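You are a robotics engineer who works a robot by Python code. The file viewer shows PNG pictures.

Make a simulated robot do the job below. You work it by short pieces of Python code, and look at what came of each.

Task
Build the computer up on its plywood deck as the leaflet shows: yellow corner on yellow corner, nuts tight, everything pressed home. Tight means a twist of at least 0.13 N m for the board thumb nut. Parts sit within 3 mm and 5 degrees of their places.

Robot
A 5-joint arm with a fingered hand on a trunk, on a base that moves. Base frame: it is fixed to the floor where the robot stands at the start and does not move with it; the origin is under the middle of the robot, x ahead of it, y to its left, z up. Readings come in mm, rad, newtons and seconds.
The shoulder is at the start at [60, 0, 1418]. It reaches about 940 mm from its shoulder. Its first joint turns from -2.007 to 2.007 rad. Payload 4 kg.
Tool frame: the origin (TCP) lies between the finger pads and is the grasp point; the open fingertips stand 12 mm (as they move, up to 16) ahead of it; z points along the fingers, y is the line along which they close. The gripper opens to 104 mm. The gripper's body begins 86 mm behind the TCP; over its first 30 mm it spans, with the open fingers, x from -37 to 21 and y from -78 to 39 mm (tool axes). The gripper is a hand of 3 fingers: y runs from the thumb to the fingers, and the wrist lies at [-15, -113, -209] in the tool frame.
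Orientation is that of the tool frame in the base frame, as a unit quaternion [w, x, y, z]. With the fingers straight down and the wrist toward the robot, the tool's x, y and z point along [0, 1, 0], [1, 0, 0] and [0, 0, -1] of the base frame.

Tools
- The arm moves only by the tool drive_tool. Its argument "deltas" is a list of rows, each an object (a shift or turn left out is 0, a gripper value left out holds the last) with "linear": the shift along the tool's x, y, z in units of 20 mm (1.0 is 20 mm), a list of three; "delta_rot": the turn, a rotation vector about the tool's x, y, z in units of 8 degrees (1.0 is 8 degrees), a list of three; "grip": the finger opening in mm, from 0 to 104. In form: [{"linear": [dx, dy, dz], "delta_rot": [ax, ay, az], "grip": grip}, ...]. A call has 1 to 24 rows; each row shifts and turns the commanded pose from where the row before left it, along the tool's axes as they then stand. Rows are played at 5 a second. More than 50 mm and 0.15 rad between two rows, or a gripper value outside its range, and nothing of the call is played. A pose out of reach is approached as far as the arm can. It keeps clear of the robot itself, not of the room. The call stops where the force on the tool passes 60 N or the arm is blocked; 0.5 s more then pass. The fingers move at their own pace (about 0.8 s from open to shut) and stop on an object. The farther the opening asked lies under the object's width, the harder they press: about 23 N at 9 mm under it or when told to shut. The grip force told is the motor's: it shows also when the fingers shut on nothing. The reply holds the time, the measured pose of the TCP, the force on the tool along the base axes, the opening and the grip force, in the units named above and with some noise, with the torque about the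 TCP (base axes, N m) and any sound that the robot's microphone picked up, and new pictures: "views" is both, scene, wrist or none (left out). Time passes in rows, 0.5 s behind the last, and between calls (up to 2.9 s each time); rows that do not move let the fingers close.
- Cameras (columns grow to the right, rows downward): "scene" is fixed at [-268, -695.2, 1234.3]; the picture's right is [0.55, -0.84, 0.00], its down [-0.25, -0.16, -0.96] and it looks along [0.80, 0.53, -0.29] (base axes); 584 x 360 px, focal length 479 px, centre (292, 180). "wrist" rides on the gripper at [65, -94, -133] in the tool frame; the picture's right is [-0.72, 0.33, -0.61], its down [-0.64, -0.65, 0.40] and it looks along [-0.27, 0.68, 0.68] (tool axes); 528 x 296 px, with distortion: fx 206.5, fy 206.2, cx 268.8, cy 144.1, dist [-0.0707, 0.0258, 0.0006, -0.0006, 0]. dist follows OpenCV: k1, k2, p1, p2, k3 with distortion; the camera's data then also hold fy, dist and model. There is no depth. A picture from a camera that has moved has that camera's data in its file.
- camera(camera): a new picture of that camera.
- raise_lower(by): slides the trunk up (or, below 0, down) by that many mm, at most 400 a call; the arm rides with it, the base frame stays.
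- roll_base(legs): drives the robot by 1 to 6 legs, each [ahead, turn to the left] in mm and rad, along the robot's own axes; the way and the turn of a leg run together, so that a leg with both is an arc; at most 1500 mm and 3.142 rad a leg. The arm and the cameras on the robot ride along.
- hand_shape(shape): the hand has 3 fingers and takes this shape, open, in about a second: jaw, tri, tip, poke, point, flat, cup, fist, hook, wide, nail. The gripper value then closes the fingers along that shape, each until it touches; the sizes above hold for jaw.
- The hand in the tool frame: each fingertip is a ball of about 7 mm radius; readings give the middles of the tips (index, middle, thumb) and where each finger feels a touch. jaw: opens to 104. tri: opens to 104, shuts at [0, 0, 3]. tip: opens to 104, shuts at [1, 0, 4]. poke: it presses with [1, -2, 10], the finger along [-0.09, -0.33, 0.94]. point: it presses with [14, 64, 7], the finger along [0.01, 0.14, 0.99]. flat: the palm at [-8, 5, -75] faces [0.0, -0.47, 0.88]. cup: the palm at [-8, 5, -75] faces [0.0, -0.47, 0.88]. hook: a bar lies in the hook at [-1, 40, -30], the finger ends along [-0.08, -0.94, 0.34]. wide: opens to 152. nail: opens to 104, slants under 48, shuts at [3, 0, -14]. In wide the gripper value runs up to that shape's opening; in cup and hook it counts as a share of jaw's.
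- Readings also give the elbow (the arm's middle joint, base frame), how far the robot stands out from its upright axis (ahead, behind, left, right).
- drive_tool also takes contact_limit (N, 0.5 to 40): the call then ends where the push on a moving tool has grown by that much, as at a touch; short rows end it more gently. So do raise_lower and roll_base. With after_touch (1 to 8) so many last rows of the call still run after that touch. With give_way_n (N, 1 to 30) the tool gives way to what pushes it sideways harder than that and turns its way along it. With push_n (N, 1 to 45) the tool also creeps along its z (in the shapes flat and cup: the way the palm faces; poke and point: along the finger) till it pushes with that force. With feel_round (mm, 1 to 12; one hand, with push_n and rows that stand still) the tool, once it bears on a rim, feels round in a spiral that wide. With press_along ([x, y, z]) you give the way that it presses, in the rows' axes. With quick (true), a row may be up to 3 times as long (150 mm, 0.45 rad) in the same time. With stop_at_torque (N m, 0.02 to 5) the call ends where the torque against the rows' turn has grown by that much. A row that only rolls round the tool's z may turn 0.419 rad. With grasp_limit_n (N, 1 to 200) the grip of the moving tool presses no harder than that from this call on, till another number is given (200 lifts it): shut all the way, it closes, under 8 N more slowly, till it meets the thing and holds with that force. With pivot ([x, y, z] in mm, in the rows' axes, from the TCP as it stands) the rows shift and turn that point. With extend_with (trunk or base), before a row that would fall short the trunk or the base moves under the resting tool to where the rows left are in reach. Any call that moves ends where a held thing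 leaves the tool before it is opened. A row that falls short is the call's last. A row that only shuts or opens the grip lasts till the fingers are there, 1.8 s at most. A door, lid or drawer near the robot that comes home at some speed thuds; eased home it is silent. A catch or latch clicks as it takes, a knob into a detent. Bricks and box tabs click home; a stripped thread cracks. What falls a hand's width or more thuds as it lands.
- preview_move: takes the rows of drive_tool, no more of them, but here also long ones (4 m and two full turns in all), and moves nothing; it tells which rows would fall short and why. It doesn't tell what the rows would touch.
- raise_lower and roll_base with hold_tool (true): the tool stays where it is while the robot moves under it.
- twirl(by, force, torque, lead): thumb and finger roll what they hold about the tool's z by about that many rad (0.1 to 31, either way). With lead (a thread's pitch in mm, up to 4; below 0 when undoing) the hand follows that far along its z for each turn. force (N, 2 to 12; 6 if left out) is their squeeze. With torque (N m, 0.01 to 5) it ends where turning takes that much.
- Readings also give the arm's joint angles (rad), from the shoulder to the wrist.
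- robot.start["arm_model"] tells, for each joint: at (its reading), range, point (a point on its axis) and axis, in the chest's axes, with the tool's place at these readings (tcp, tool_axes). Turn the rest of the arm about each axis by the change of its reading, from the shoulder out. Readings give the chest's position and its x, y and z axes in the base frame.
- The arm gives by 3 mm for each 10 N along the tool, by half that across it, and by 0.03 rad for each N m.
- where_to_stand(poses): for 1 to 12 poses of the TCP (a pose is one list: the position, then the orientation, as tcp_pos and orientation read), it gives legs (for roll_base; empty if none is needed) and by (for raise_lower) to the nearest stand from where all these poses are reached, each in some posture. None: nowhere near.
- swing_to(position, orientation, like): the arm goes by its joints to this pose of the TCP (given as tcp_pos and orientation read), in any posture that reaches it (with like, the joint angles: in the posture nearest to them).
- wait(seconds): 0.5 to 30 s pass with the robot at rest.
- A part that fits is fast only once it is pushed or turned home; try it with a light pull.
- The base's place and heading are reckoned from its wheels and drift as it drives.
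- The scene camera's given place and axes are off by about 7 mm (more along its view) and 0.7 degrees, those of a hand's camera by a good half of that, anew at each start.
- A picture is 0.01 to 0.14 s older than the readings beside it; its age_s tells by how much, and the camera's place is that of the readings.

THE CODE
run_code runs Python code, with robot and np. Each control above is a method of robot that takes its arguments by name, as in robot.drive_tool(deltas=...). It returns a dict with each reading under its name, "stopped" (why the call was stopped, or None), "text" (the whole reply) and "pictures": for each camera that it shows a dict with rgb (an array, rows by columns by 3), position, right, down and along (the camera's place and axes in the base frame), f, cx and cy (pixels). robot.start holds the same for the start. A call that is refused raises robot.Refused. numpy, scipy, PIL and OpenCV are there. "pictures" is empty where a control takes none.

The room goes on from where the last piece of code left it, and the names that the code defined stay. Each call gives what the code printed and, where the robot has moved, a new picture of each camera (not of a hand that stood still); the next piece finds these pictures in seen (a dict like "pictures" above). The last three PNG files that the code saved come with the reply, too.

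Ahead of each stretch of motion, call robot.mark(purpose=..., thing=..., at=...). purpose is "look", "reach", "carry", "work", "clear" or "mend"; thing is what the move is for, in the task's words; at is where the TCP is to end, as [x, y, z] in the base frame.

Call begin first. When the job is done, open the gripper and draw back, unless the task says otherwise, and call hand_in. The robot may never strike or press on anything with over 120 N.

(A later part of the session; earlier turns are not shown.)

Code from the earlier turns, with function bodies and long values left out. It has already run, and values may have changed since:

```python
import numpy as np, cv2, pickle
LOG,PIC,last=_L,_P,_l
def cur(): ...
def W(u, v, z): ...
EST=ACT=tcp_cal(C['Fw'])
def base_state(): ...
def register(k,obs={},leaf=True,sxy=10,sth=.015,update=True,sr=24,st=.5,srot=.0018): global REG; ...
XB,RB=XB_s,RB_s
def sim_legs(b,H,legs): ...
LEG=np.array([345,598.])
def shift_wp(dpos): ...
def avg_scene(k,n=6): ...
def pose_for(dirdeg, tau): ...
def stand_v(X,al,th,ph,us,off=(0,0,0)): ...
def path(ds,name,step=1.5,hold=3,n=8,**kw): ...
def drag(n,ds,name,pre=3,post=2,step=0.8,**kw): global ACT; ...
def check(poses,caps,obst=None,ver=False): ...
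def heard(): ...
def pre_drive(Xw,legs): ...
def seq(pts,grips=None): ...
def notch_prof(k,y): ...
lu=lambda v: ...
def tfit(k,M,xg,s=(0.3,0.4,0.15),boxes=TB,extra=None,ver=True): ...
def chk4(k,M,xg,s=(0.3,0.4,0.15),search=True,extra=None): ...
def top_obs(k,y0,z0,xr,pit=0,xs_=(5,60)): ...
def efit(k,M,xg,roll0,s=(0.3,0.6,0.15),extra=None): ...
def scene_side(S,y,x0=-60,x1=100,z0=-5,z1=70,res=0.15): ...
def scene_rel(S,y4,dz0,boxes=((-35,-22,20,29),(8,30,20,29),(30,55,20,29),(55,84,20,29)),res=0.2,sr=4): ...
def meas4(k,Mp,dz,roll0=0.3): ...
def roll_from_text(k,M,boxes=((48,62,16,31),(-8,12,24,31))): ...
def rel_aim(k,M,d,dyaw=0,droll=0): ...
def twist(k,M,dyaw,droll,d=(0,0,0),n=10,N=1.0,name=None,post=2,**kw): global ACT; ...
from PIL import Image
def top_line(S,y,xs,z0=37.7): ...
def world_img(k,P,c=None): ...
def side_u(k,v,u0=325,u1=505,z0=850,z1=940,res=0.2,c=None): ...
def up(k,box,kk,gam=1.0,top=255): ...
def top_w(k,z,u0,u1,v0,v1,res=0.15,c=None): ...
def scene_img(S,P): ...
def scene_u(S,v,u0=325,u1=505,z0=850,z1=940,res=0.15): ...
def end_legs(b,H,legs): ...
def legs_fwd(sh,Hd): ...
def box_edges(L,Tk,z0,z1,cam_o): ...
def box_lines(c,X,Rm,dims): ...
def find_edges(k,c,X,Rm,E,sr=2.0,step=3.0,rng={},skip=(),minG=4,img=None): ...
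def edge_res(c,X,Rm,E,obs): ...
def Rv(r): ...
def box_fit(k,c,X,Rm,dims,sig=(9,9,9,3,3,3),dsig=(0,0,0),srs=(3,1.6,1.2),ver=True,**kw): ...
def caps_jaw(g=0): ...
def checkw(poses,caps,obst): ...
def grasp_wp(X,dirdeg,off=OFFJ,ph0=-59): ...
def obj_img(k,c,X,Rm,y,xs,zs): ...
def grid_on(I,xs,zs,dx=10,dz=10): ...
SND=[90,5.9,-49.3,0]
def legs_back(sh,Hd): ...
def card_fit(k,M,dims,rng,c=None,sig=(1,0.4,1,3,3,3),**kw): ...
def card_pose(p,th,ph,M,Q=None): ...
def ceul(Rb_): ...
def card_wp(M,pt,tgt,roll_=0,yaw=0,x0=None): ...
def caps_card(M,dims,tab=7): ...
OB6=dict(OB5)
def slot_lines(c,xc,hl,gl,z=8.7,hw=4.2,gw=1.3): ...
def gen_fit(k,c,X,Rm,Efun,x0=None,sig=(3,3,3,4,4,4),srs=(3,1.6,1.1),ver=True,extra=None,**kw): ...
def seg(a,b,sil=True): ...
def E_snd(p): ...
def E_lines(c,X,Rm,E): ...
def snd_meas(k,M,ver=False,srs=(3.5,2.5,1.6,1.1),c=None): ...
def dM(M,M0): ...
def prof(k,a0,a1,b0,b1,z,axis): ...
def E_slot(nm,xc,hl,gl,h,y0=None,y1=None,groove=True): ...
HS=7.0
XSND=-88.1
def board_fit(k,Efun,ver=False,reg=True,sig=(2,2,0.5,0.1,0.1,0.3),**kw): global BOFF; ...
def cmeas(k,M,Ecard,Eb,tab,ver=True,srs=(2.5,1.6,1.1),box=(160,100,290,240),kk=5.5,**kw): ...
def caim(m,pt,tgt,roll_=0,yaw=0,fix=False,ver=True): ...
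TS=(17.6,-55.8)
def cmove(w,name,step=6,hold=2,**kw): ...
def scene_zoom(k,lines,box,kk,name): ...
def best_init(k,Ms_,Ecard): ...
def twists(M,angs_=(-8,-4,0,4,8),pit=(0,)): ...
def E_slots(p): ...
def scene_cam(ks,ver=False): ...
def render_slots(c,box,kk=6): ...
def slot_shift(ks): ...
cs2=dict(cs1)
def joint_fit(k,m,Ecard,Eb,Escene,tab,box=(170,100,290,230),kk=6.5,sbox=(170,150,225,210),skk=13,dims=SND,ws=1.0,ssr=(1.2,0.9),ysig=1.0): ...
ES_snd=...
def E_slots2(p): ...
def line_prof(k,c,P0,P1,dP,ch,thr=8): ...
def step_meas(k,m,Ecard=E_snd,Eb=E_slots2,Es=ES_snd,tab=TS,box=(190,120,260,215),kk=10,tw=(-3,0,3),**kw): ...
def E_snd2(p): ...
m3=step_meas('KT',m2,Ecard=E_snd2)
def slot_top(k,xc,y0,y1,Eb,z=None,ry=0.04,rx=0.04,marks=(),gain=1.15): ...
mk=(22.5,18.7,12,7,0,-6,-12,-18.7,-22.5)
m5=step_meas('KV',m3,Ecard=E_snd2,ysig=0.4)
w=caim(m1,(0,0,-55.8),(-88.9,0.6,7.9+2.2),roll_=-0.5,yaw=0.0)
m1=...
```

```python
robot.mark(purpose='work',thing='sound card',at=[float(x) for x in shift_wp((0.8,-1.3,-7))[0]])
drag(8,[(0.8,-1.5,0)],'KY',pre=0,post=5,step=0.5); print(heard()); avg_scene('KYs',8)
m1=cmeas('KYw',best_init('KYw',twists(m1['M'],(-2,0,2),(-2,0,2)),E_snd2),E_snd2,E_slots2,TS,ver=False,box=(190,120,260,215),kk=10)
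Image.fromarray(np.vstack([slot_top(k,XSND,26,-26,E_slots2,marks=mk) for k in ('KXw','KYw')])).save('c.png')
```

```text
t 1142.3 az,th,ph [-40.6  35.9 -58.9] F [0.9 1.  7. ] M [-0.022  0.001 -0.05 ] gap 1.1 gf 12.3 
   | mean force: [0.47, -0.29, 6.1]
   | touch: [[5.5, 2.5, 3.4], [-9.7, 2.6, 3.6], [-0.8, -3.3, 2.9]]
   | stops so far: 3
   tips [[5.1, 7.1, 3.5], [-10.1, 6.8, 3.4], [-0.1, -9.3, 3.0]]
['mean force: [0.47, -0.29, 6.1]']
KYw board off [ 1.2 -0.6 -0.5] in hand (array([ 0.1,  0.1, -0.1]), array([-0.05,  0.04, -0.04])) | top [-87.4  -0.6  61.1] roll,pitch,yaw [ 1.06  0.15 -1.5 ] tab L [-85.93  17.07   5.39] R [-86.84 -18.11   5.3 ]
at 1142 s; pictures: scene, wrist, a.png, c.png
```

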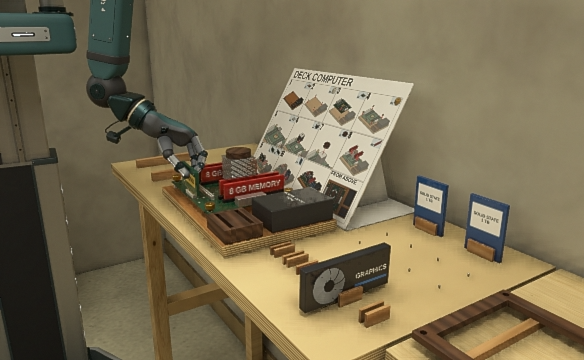

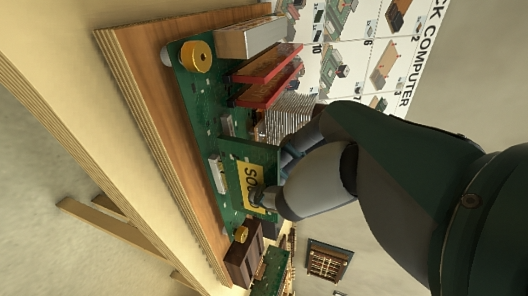

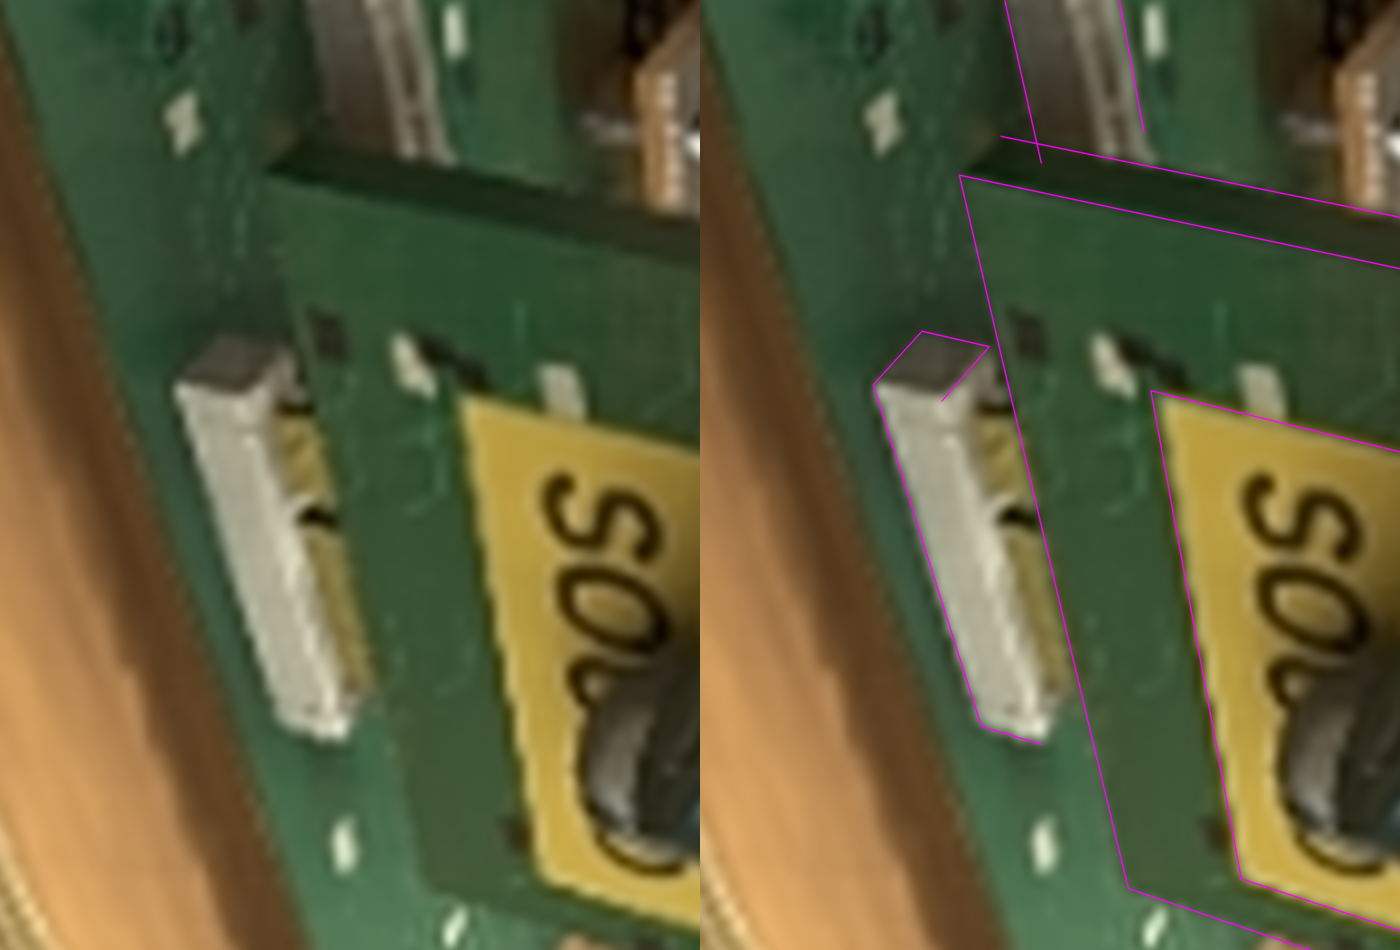

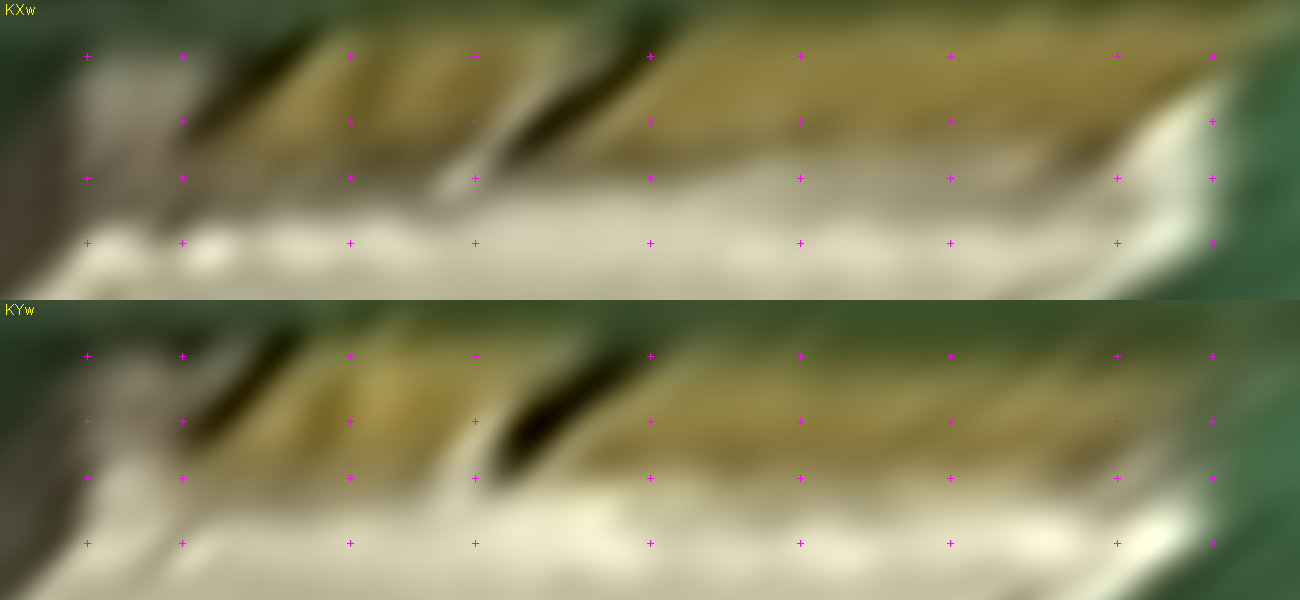

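```python
def shifted(M,ds):
    return [(M[0]+M[1]@np.array(d,float),M[1]) for d in ds]
inits=[]
for M_ in twists(m1['M'],(-2,0,2),(-1.5,0,1.5)): inits+=shifted(M_,[(0,0,0),(-1.5,-1.5,1)])
m1=cmeas('KYw',best_init('KYw',inits,E_snd2),E_snd2,E_slots2,TS,ver=True,box=(190,120,290,230),kk=7.5)
m5=joint_fit('KY',m1,E_snd2,E_slots2,ES_snd,TS,box=(190,120,290,230),kk=7.5,ysig=0.4)
```

```text
fit [ 0.52 -0.21 -0.45  0.   -0.01  0.2 ] n 54 mad 0.08 {'gbt': (-0.01, 10), 'gfb': (-0.03, 11), 'gnb': (0.08, 1), 'gnt': (0.34, 1), 'gnv': (-0.13, 2), 'sev': (0.21, 2), 'sfb': (-0.0, 21), 'snb': (0.01, 2), 'snt': (-0.01, 2), 'snv': (-0.23, 2)}
fit [-0.24 -0.21  0.11  0.01  0.    0.1 ] n 189 mad 0.13 {'bot': (-0.08, 33), 'far': (0.03, 21), 'lB': (0.01, 22), 'lL': (-0.04, 11), 'lR': (-0.03, 8), 'lT': (0.45, 6), 'nearB': (0.06, 28), 'nearF': (-0.05, 29), 'topB': (-0.51, 15), 'topF': (0.02, 16)}
KYw board off [ 1.2 -0.6 -0.5] in hand (array([-0.2, -0.2,  0.1]), array([0.01, 0.  , 0.1 ])) | top [-88.3   0.5  62.5] roll,pitch,yaw [-0.07  1.1  -0.85] tab L [-88.09  19.16   7.07] R [-88.61 -16.03   6.39]
joint [ 1.69 -1.67 -0.98  0.18  0.6  -0.46] wrist mad 0.19 yt 0.36 {'lB': (-0.24, 9), 'lR': (0.26, 6), 'tB': (-0.54, 4), 'vB': (0.07, 14), 'vF': (0.3, 7)}
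   top [-86.6  -1.2  61.5] roll,pitch,yaw [-0.67  1.28 -1.32] tab L [-86.83  17.67   6.15] R [-87.64 -17.51   5.37]
at 1142 s; pictures: a.png, b.png
```

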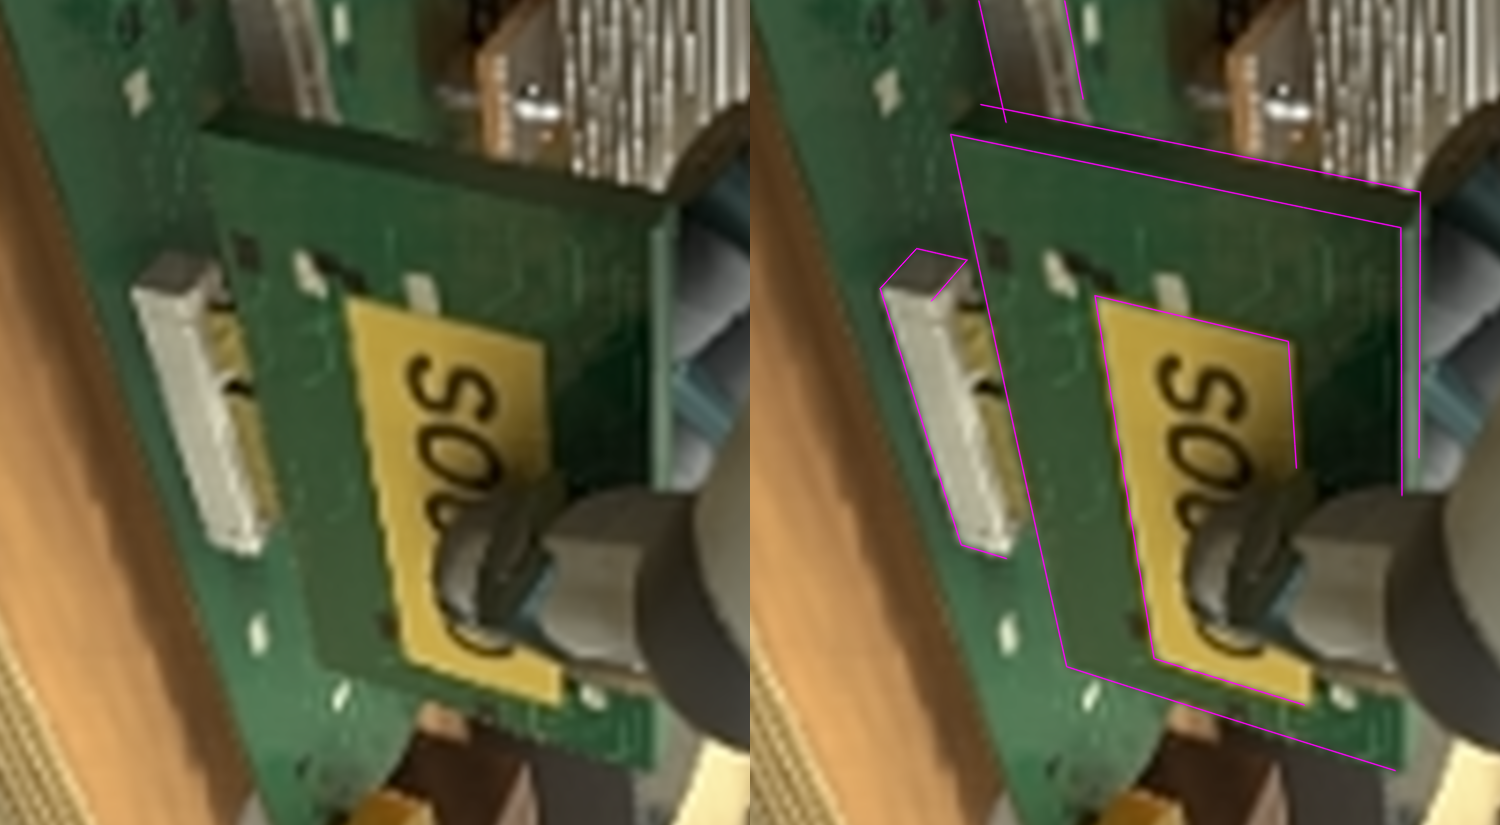

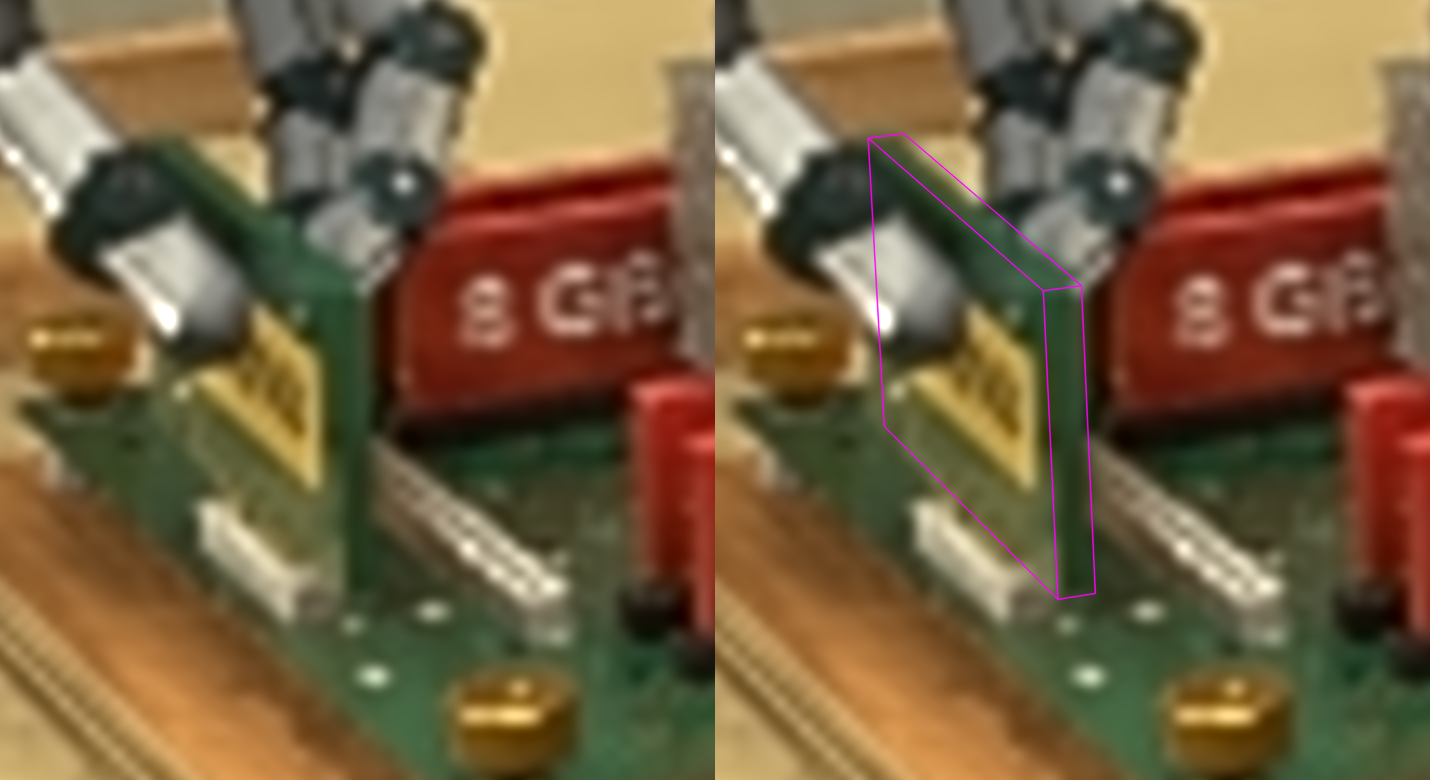

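```python
drag(15,[(-0.5,2.2,0)],'KZ',pre=0,post=3,step=0.6,grasp_limit_n=15); print(heard(),last['stopped']); avg_scene('KZs',8)
def remeas(k,m,Ecard=E_snd2,Eb=E_slots2,tab=TS,box=(190,120,290,230),kk=7.5,tw=(-2,0,2),pt=(-2,0,2),sh=((0,0,0),(-1.5,-1.5,1),(-1.5,0,2.5))):
    inits=[]
    for M_ in twists(m['M'],tw,pt): inits+=shifted(M_,sh)
    m1=cmeas(k+'w',best_init(k+'w',inits,Ecard),Ecard,Eb,tab,ver=False,box=box,kk=kk); print('   in hand since last',dM(m1['M'],m['M'])); return m1
m1=remeas('KZ',m1)
```

```text
t 1144.2 az,th,ph [-40.6  35.5 -58.8] F [ 1.  -3.9 13.7] M [-0.02 -0.03 -0.03] gap 1.7 gf 14.8 
   | mean force: [-0.12, -3.84, 13.69]
   | touch: [[5.9, 2.9, 4.4], [-10.4, 2.2, 4.5], [-2.0, -2.8, 3.6]]
   | stops so far: 3
   tips [[5.6, 7.4, 3.3], [-10.9, 6.2, 4.4], [-0.8, -7.9, 3.1]]
['mean force: [-0.12, -3.84, 13.69]'] None
KZw board off [ 1.3 -0.5 -0.2] in hand (array([0., 0., 0.]), array([ 0.01,  0.01, -0.01])) | top [-88.9   0.5  62. ] roll,pitch,yaw [-0.16  1.64 -0.59] tab L [-88.85  19.68   6.68] R [-89.21 -15.5    5.68]
   in hand since last (array([ 0.2, -0. ,  1.5]), array([-0.32,  0.73,  0.21]))
at 1144 s; pictures: scene, wrist, a.png
```

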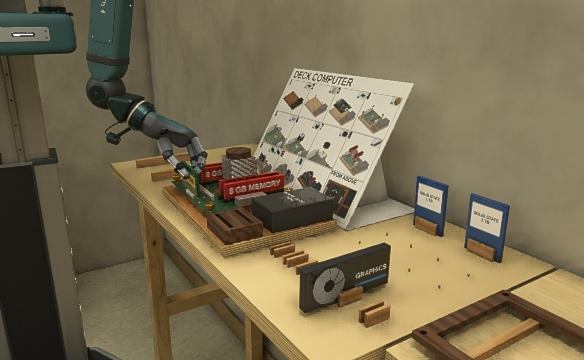

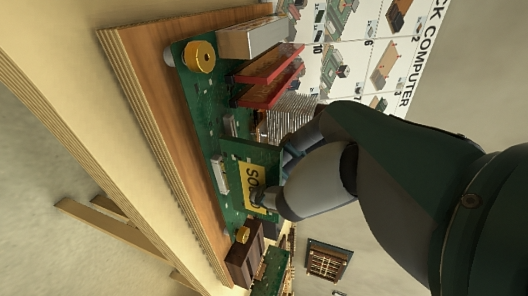

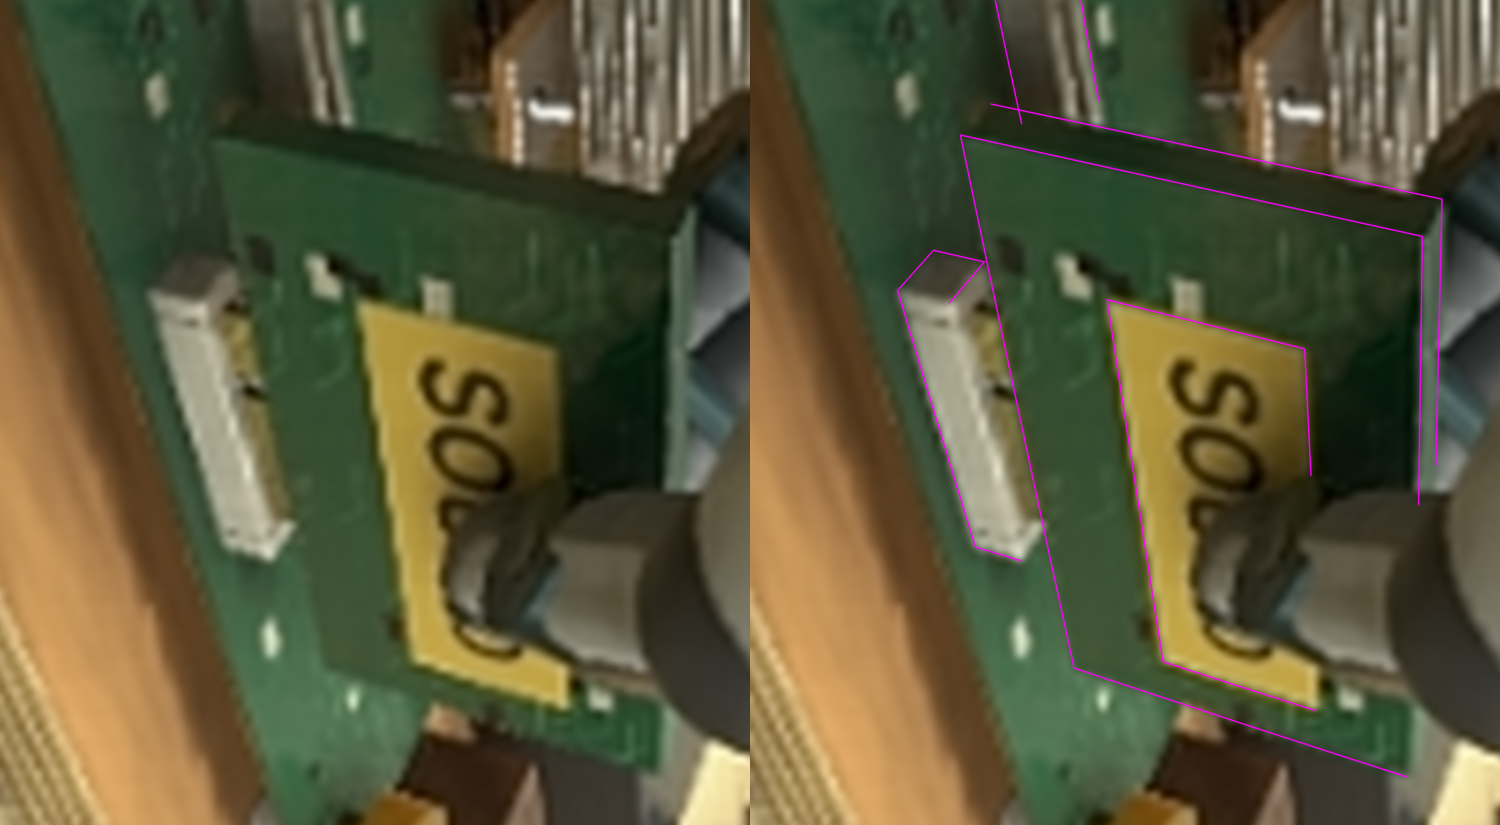

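```python
Image.fromarray(np.vstack([slot_top(k,XSND,26,-26,E_slots2,marks=mk) for k in ('KVw','KXw','KYw','KZw')])).save('a.png')
for k in ('KUw','KVw','KXw','KYw','KZw'):
    ck,Xk,Rk=board_fit(k,E_slots2)
    cam=Rk.T@(ck['position']-Xk)
    # along the tab's front face, 2.5 mm above the rim; and the slot's own ends
    a=[(round(24-d,2),int(g)) for d,g in line_prof(k,ck,Xk+Rk@[XSND-0.8,24,HS+2.3],Xk+Rk@[XSND-0.8,-24,HS+2.3],Rk@[0,0,0.7],(1,0,0),20)]
    b=[(round(27-d,2),int(g)) for d,g in line_prof(k,ck,Xk+Rk@[XSND-3.75,27,3.5],Xk+Rk@[XSND-3.75,-27,3.5],Rk@[0,0,2],(1,0,0),25)]
    print(k,'tab',[(float(x),g) for x,g in a],'slot front',[(float(x),g) for x,g in b])
```

```text
KUw tab [(19.34, -50), (17.09, 58), (15.28, -22), (7.11, -56), (3.76, 48), (-19.84, -32)] slot front [(22.59, 55), (-22.14, -50)]
KVw tab [(19.59, -52), (17.84, 87), (16.38, -26), (7.72, -24), (5.91, -25), (4.01, 55), (-19.79, -20)] slot front [(22.75, 66), (-22.25, -51)]
KXw tab [(20.89, -45), (18.34, 44), (9.02, 26), (7.37, -66), (4.91, 56), (-17.04, 42), (-19.04, -56)] slot front [(22.6, 58), (-22.05, -47)]
KYw tab [(20.45, -40), (18.74, 63), (8.13, -72), (5.53, 59)] slot front [(22.95, 63), (-22.2, -54)]
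KZw tab [(20.75, -41), (18.54, 43), (7.23, -61), (4.83, 44), (-16.99, 44), (-18.99, -38)] slot front [(22.49, 49), (19.64, -26), (17.98, 26), (-22.29, -51)]
at 1144 s; pictures: a.png
```

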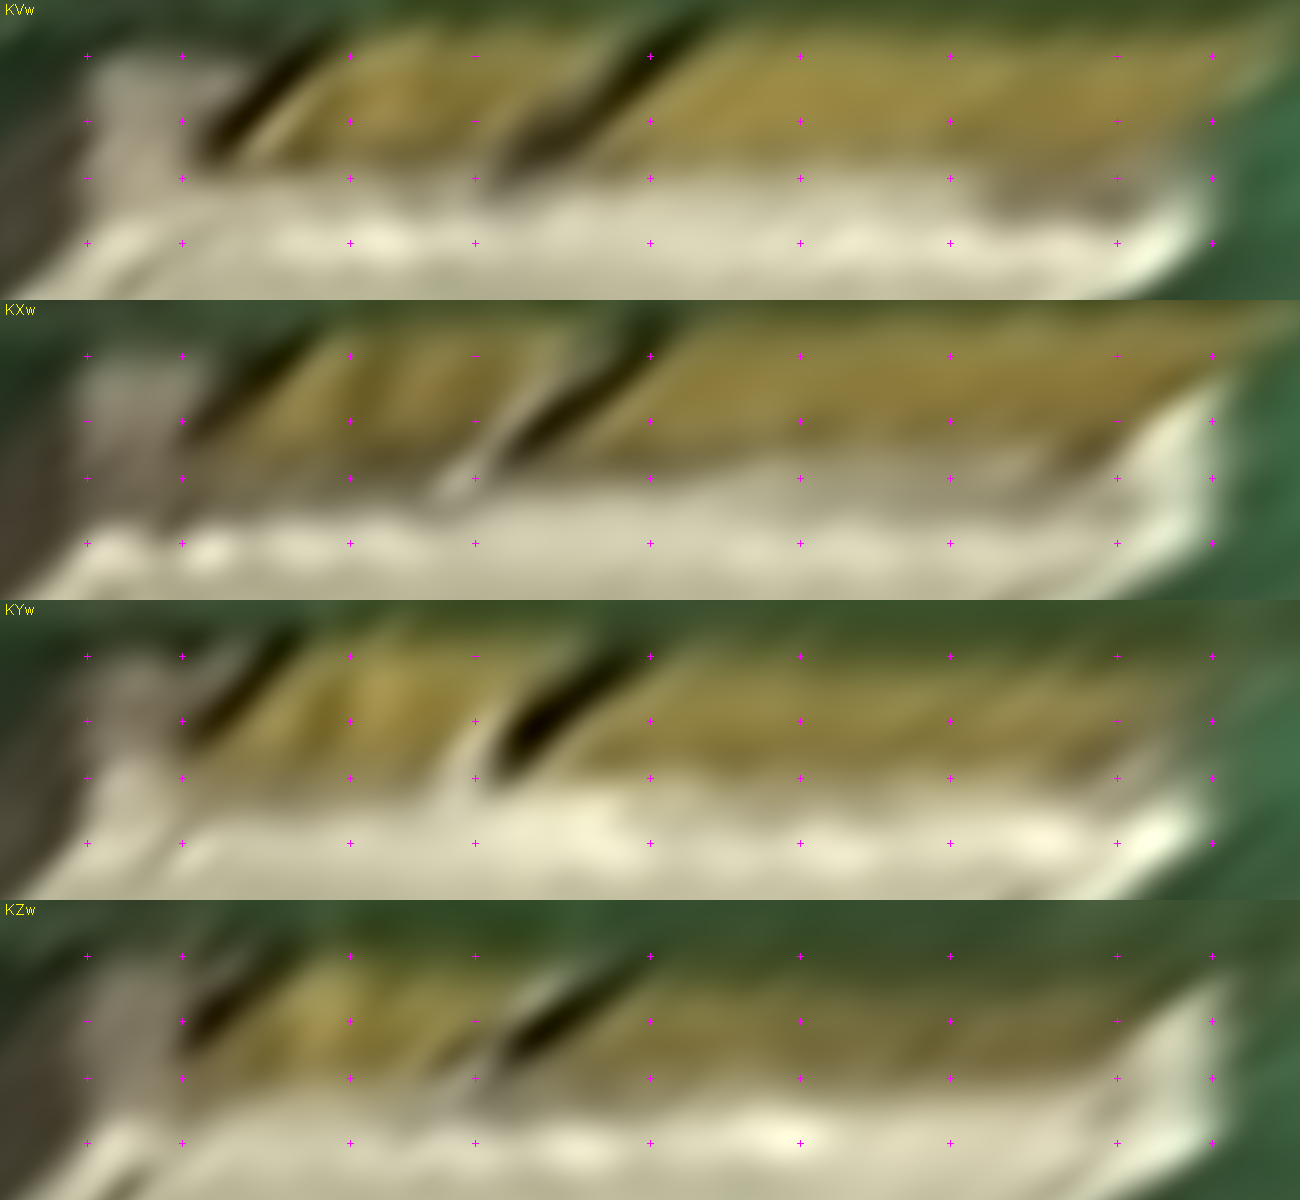

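```python
drag(24,[(0.2,-1.5,0)],'LA',pre=0,post=3,step=0.75,grasp_limit_n=21); print(heard(),last['stopped'],last['touch']); avg_scene('LAs',8)
m1=remeas('LA',m1,tw=(-4,0,4),sh=((0,0,0),(-1.5,0,2.5),(-1.5,0,5)))
scene_zoom('LAs',box_lines(cs2,XB+RB@m1['X'],RB@m1['R'],SND),(170,150,225,210),13,'b.png')
```

```text
t 1145.6 az,th,ph [-40.7  35.4 -58.8] F [ 2.5 -1.6 20.1] M [-0.067 -0.072 -0.11 ] gap 2.6 gf 21.7 
   | mean force: [0.92, -4.16, 18.54]
   | touch: [[7.3, 3.8, 2.7], [-10.5, 2.4, 3.0], [-2.5, -2.3, 1.5]]
   | stops so far: 3
   tips [[7.4, 7.4, 4.5], [-10.8, 7.3, 3.3], [-1.8, -8.8, 1.9]]
['mean force: [0.92, -4.16, 18.54]'] None [[7.3, 3.8, 2.7], [-10.5, 2.4, 3.0], [-2.5, -2.3, 1.5]]
LAw board off [ 1.5 -0.8 -0.6] in hand (array([ 0., -0.,  0.]), array([ 0.05, -0.02, -0.01])) | top [-86.8  -2.6  59.4] roll,pitch,yaw [-2.02  4.57 -0.96] tab L [-88.43  19.39   5.17] R [-89.07 -15.69   2.37]
   in hand since last (array([1.4, 1.2, 1.4]), array([-2.1 ,  3.03, -0.18]))
at 1146 s; pictures: scene, wrist, a.png, b.png
```

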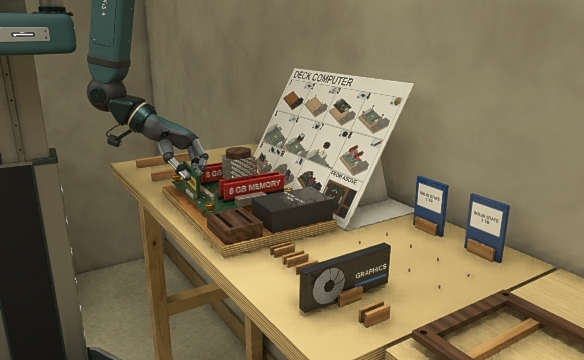

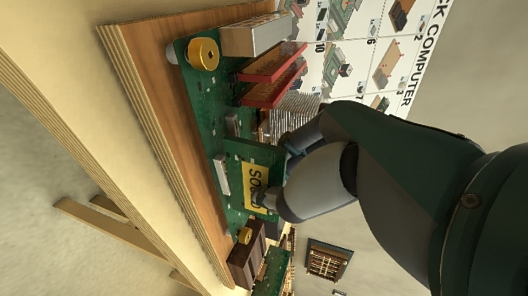

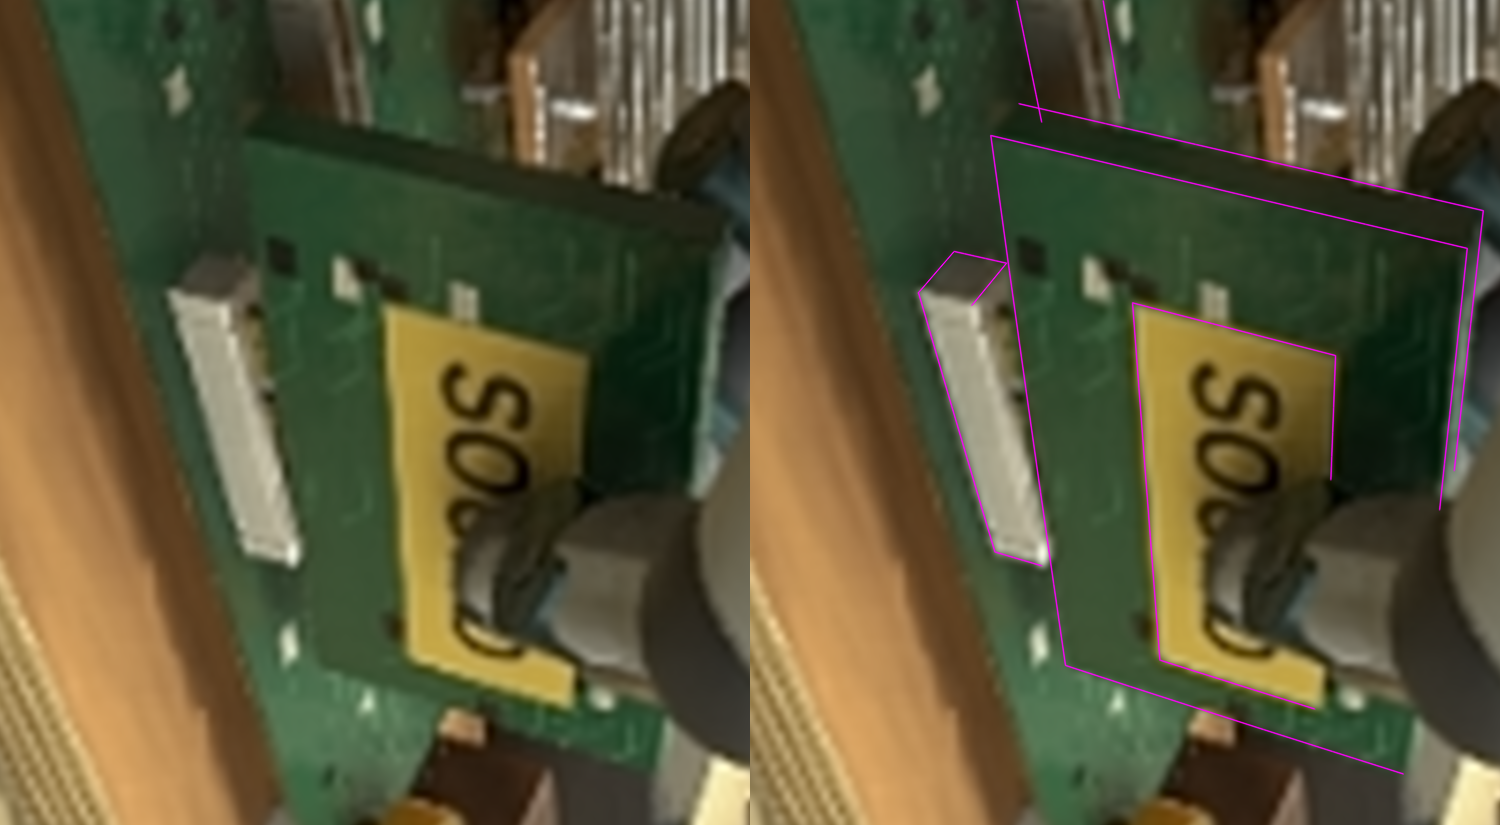

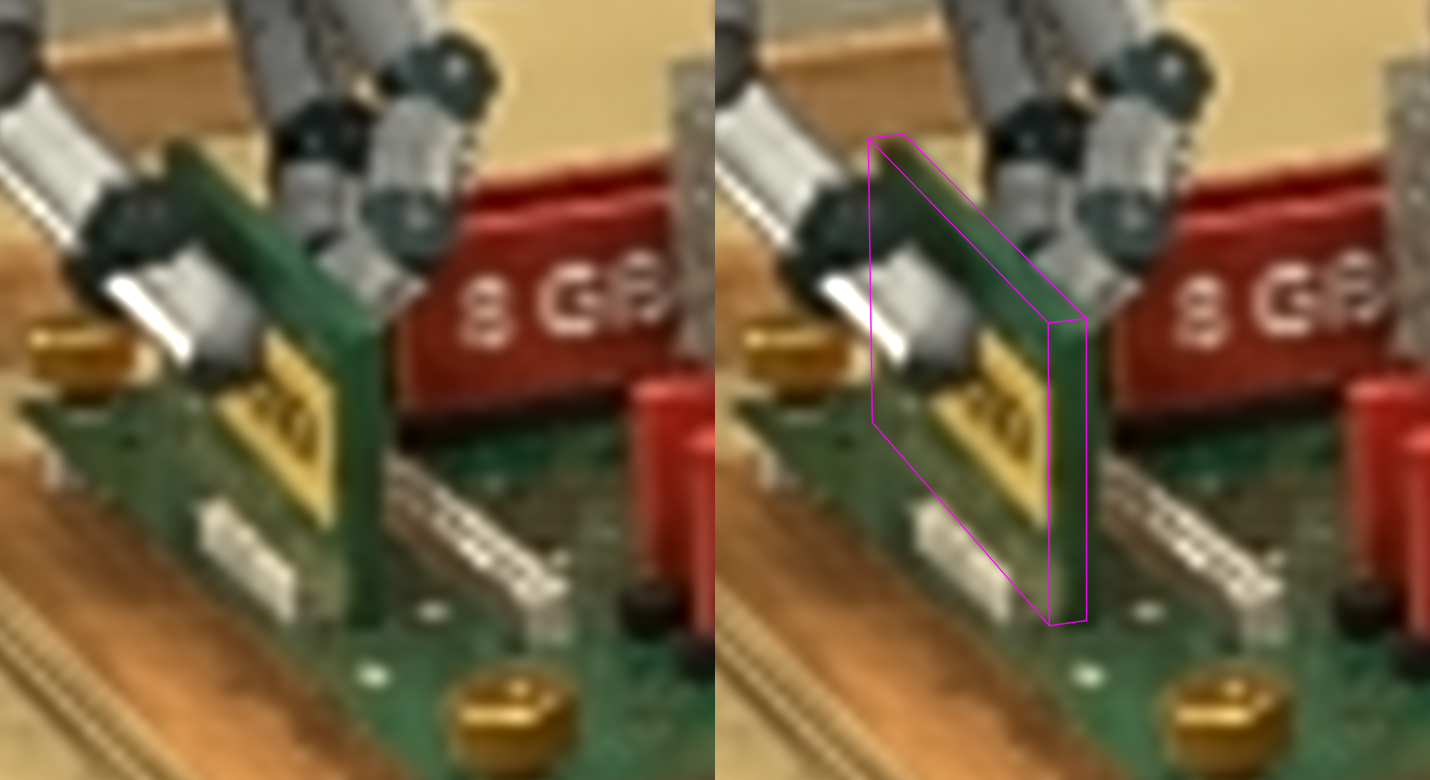

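```python
drag(28,[(-0.3,2.2,0)],'LB',pre=0,post=3,step=0.75); print(heard(),last['stopped'],last['touch']); avg_scene('LBs',8)
m1=remeas('LB',m1,tw=(-4,0,4),pt=(-4,0,4),sh=((0,0,0),(-1.5,0,2.5),(-1.5,0,5)))
scene_zoom('LBs',box_lines(cs2,XB+RB@m1['X'],RB@m1['R'],SND),(170,150,225,210),13,'b.png')
```

```text
t 1147.1 az,th,ph [-40.6  34.8 -58.5] F [ 2.9  0.9 26.2] M [-0.08  -0.067 -0.08 ] gap 2.9 gf 20.9 
   | mean force: [2.37, -0.3, 26.43]
   | touch: [[7.2, 3.3, 3.2], [-11.4, 2.2, 3.6], [-3.4, -3.3, 2.3]]
   | heard: snap
   | stops so far: 3
   tips [[7.4, 7.4, 4.5], [-10.8, 7.3, 3.3], [-1.8, -8.8, 1.9]]
['mean force: [2.37, -0.3, 26.43]', 'heard: snap'] None [[7.2, 3.3, 3.2], [-11.4, 2.2, 3.6], [-3.4, -3.3, 2.3]]
LBw board off [ 1.  -0.2 -0.2] in hand (array([-0., -0.,  0.]), array([-0.05,  0.04,  0.05])) | top [-88.5   1.5  57. ] roll,pitch,yaw [ 0.05 -0.55 -0.58] tab L [-88.23  18.55   1.07] R [-88.59 -16.65   1.41]
   in hand since last (array([-2. , -0.7,  0.5]), array([ 1.49, -4.91,  0.37]))
at 1147 s; pictures: scene, wrist, a.png, b.png
```

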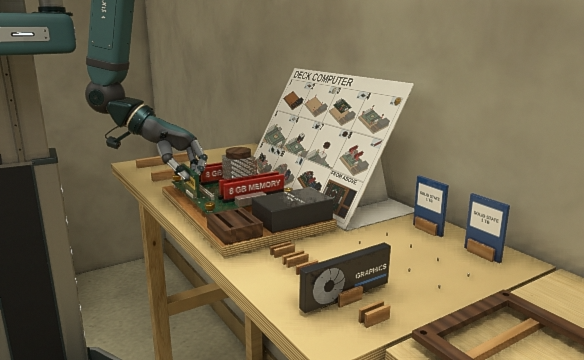

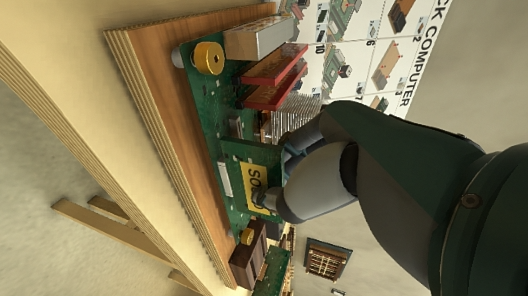

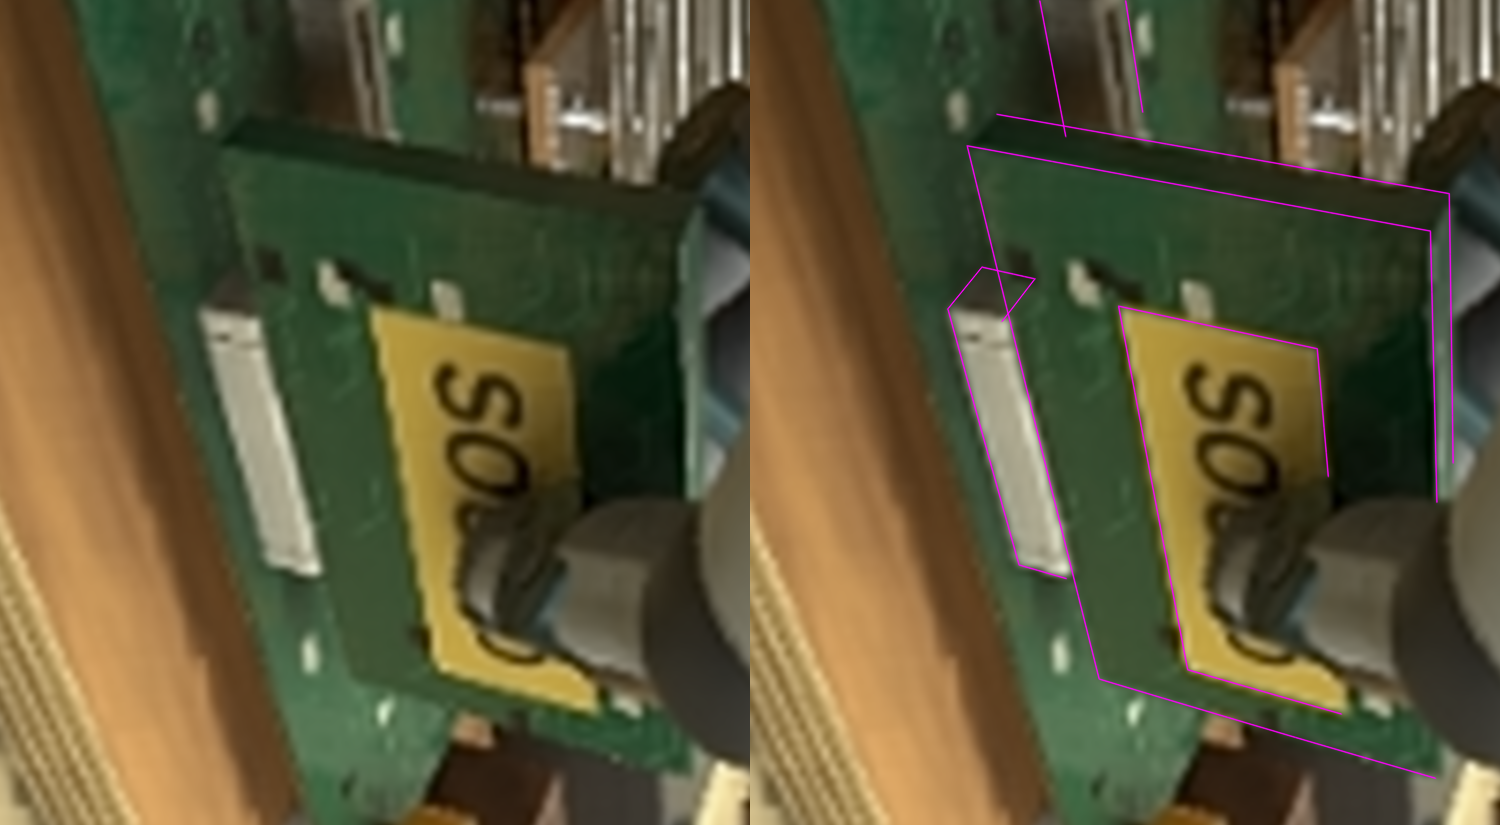

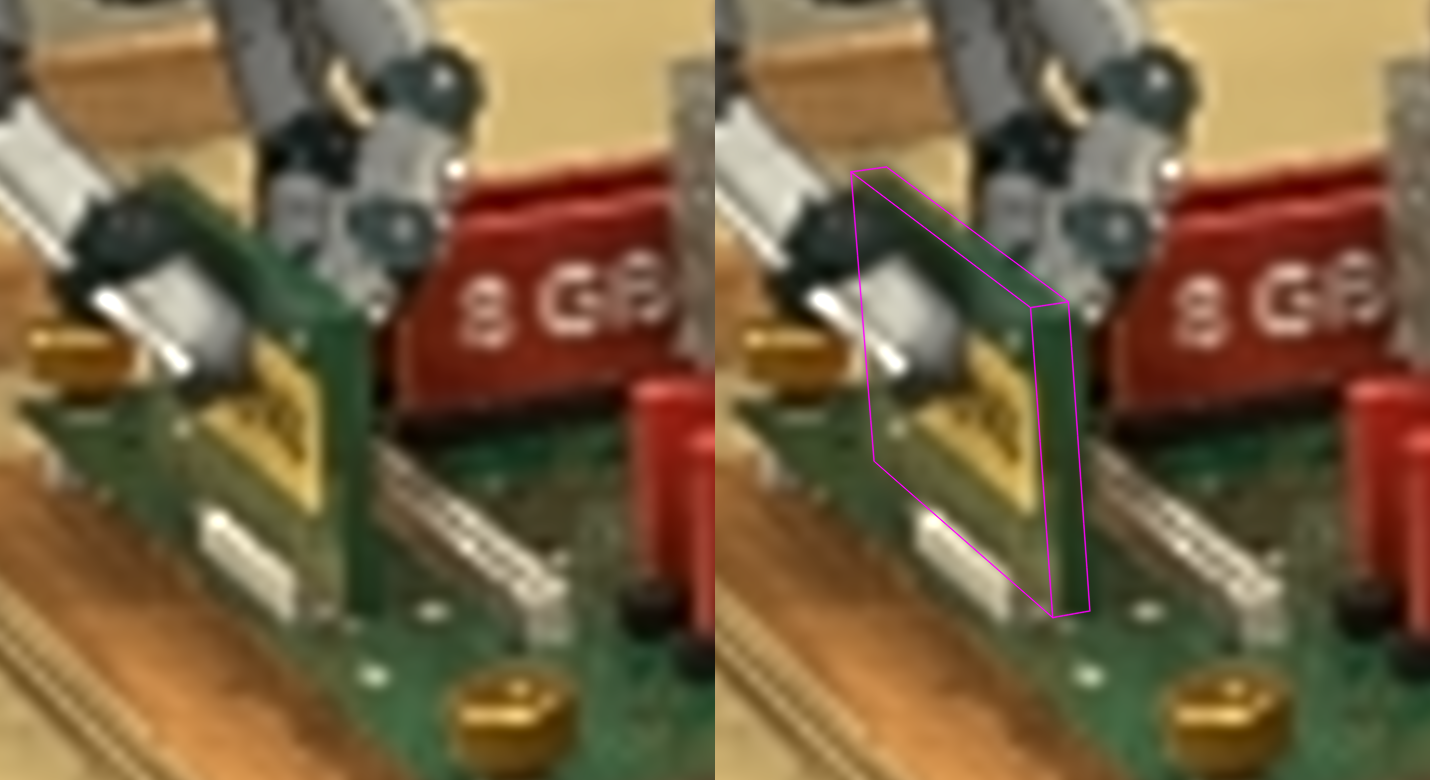

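```python
robot.mark(purpose='clear',thing='sound card',at=[float(x) for x in shift_wp((0,0,75))[0]])
drag(2,[(0.6,-1.5,0)],'LC',pre=0,post=3,step=0.8,grasp_limit_n=14); print(heard())
al,th,ph=pose_for(90,-42); print(al,th,ph)
XG=np.array([416,-292.6,926.])
sv,_=stand_v(XG+[0,0,-10],al,th,ph,45,off=(0,0,3.5)); print(sv)
register('LCw'); ACT=EST
legs=legs_fwd((45,sv),-57); print(legs)
P,_=sim_legs(*base_state(),legs); print('min dist to legs',np.linalg.norm(P-[345,-340],axis=1).min(),np.linalg.norm(P-LEG,axis=1).min(),P[:,0].min())
X0,b1,H1=pre_drive(XG+[-15,-5,88],legs); print(X0,b1,H1)
p,R,a=cur(); th0,ph0=np.rad2deg(a[1:])
first=[(shift_wp(d)[0],th0,ph0) for d in [(0,0,0),(0,0,1),(0,1,5),(0,3,13),(1,6,25)]]
rows1,poses1=seq(first,[16,22,24,26,28])
rest=[(shift_wp((12,30,58))[0],th0,ph0),(W(465,300,1016),th,ph),(W(515,440,1016),th,ph),(W(*X0),th,ph)]
import itertools
def dense(p0,wps,step=34):
    """smooth path from the waypoint p0 through wps, easing out at the end"""
    from scipy.interpolate import PchipInterpolator
    A=np.array([np.r_[w[0],w[1],w[2]] for w in [p0]+list(wps)]); s=np.r_[0,np.cumsum(np.linalg.norm(np.diff(A[:,:3],axis=0),axis=1)+3*np.linalg.norm(np.diff(A[:,3:],axis=0),axis=1))]
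    f=PchipInterpolator(s,A); n=int(np.ceil(s[-1]/step))+1; wt=np.ones(n); wt[0]=0.6; wt[-1]=0.4; wt[-2]=0.8
    return [(q[:3],q[3],q[4]) for q in f(np.cumsum(wt)/wt.sum()*s[-1])]
pts=first+dense(first[-1],rest,36)
rows,poses=seq(pts,[16,22,24,26,28]+[30]*(len(pts)-5)); print(len(rows),max(np.linalg.norm(r_['linear'])*20 for r_ in rows),max(np.linalg.norm(r_['delta_rot'])*8 for r_ in rows))
check(poses,caps_jaw(28),OB6); print(robot.preview_move(deltas=rows)['text'])
```

```text
t 1148.6 az,th,ph [-40.7  36.  -58.7] F [ 1.4  5.4 -0.7] M [ 0.034 -0.029  0.02 ] gap 1.9 gf 14.1 
   | mean force: [2.77, 3.4, 2.55]
   | touch: [[5.2, 3.0, 4.3], [-10.4, 2.2, 4.0], [-1.7, -2.4, 2.8]]
   | stops so far: 3
   tips [[4.6, 7.9, 4.5], [-11.0, 7.1, 4.3], [-1.2, -8.4, 1.5]]
['mean force: [2.77, 3.4, 2.55]']
48.39962549572591 36.40179477541216 -56.246352548005774
-676.2448126405445
reg LCw leaf 39 drift [-1.1 -0.6] 0.15 extra [ 0.12  0.02 -0.04] [ 0.3 -1.4  0.1] rms 0.05 []
   tcp [359.8 150.8 936. ] shoulder [  22.9  471.7 1357.8] H -95.03
[[np.float64(906.1141606121544), 0], [np.float64(267.42895203046413), np.float64(0.6637828085398234)]]
min dist to legs 391.87032319997456 323.5619480170477 -52.67175322449494
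[ 536.782  550.609 1014.   ] [  12.321 -625.922] -56.99999999999988
19 37.16832432995129 4.343985718095445
clearance {'sink': (37.1, 5, 0), 'fan': (40.4, 5, 0), 'port': (53.5, 9, 0), 'leaf': (132.3, 3, 12), 'stick1': (20.4, 2, 0), 'stick2': (35.8, 2, 0), 'pwr': (91.2, 3, 0), 'psu': (131.3, 3, 0), 'stick3': (61.7, 3, 0), 'stick4': (40.3, 3, 0), 'board': (26.5, 0, 0), 'nutFL': (64.9, 9, 0)}
every row is in reach
fingertips at the last pose, as now bent (base frame): [[732.0, 305.0, 1007.0], [737.0, 294.0, 1018.0], [719.0, 294.0, 1013.0]]
at 1149 s; pictures: scene, wrist
```

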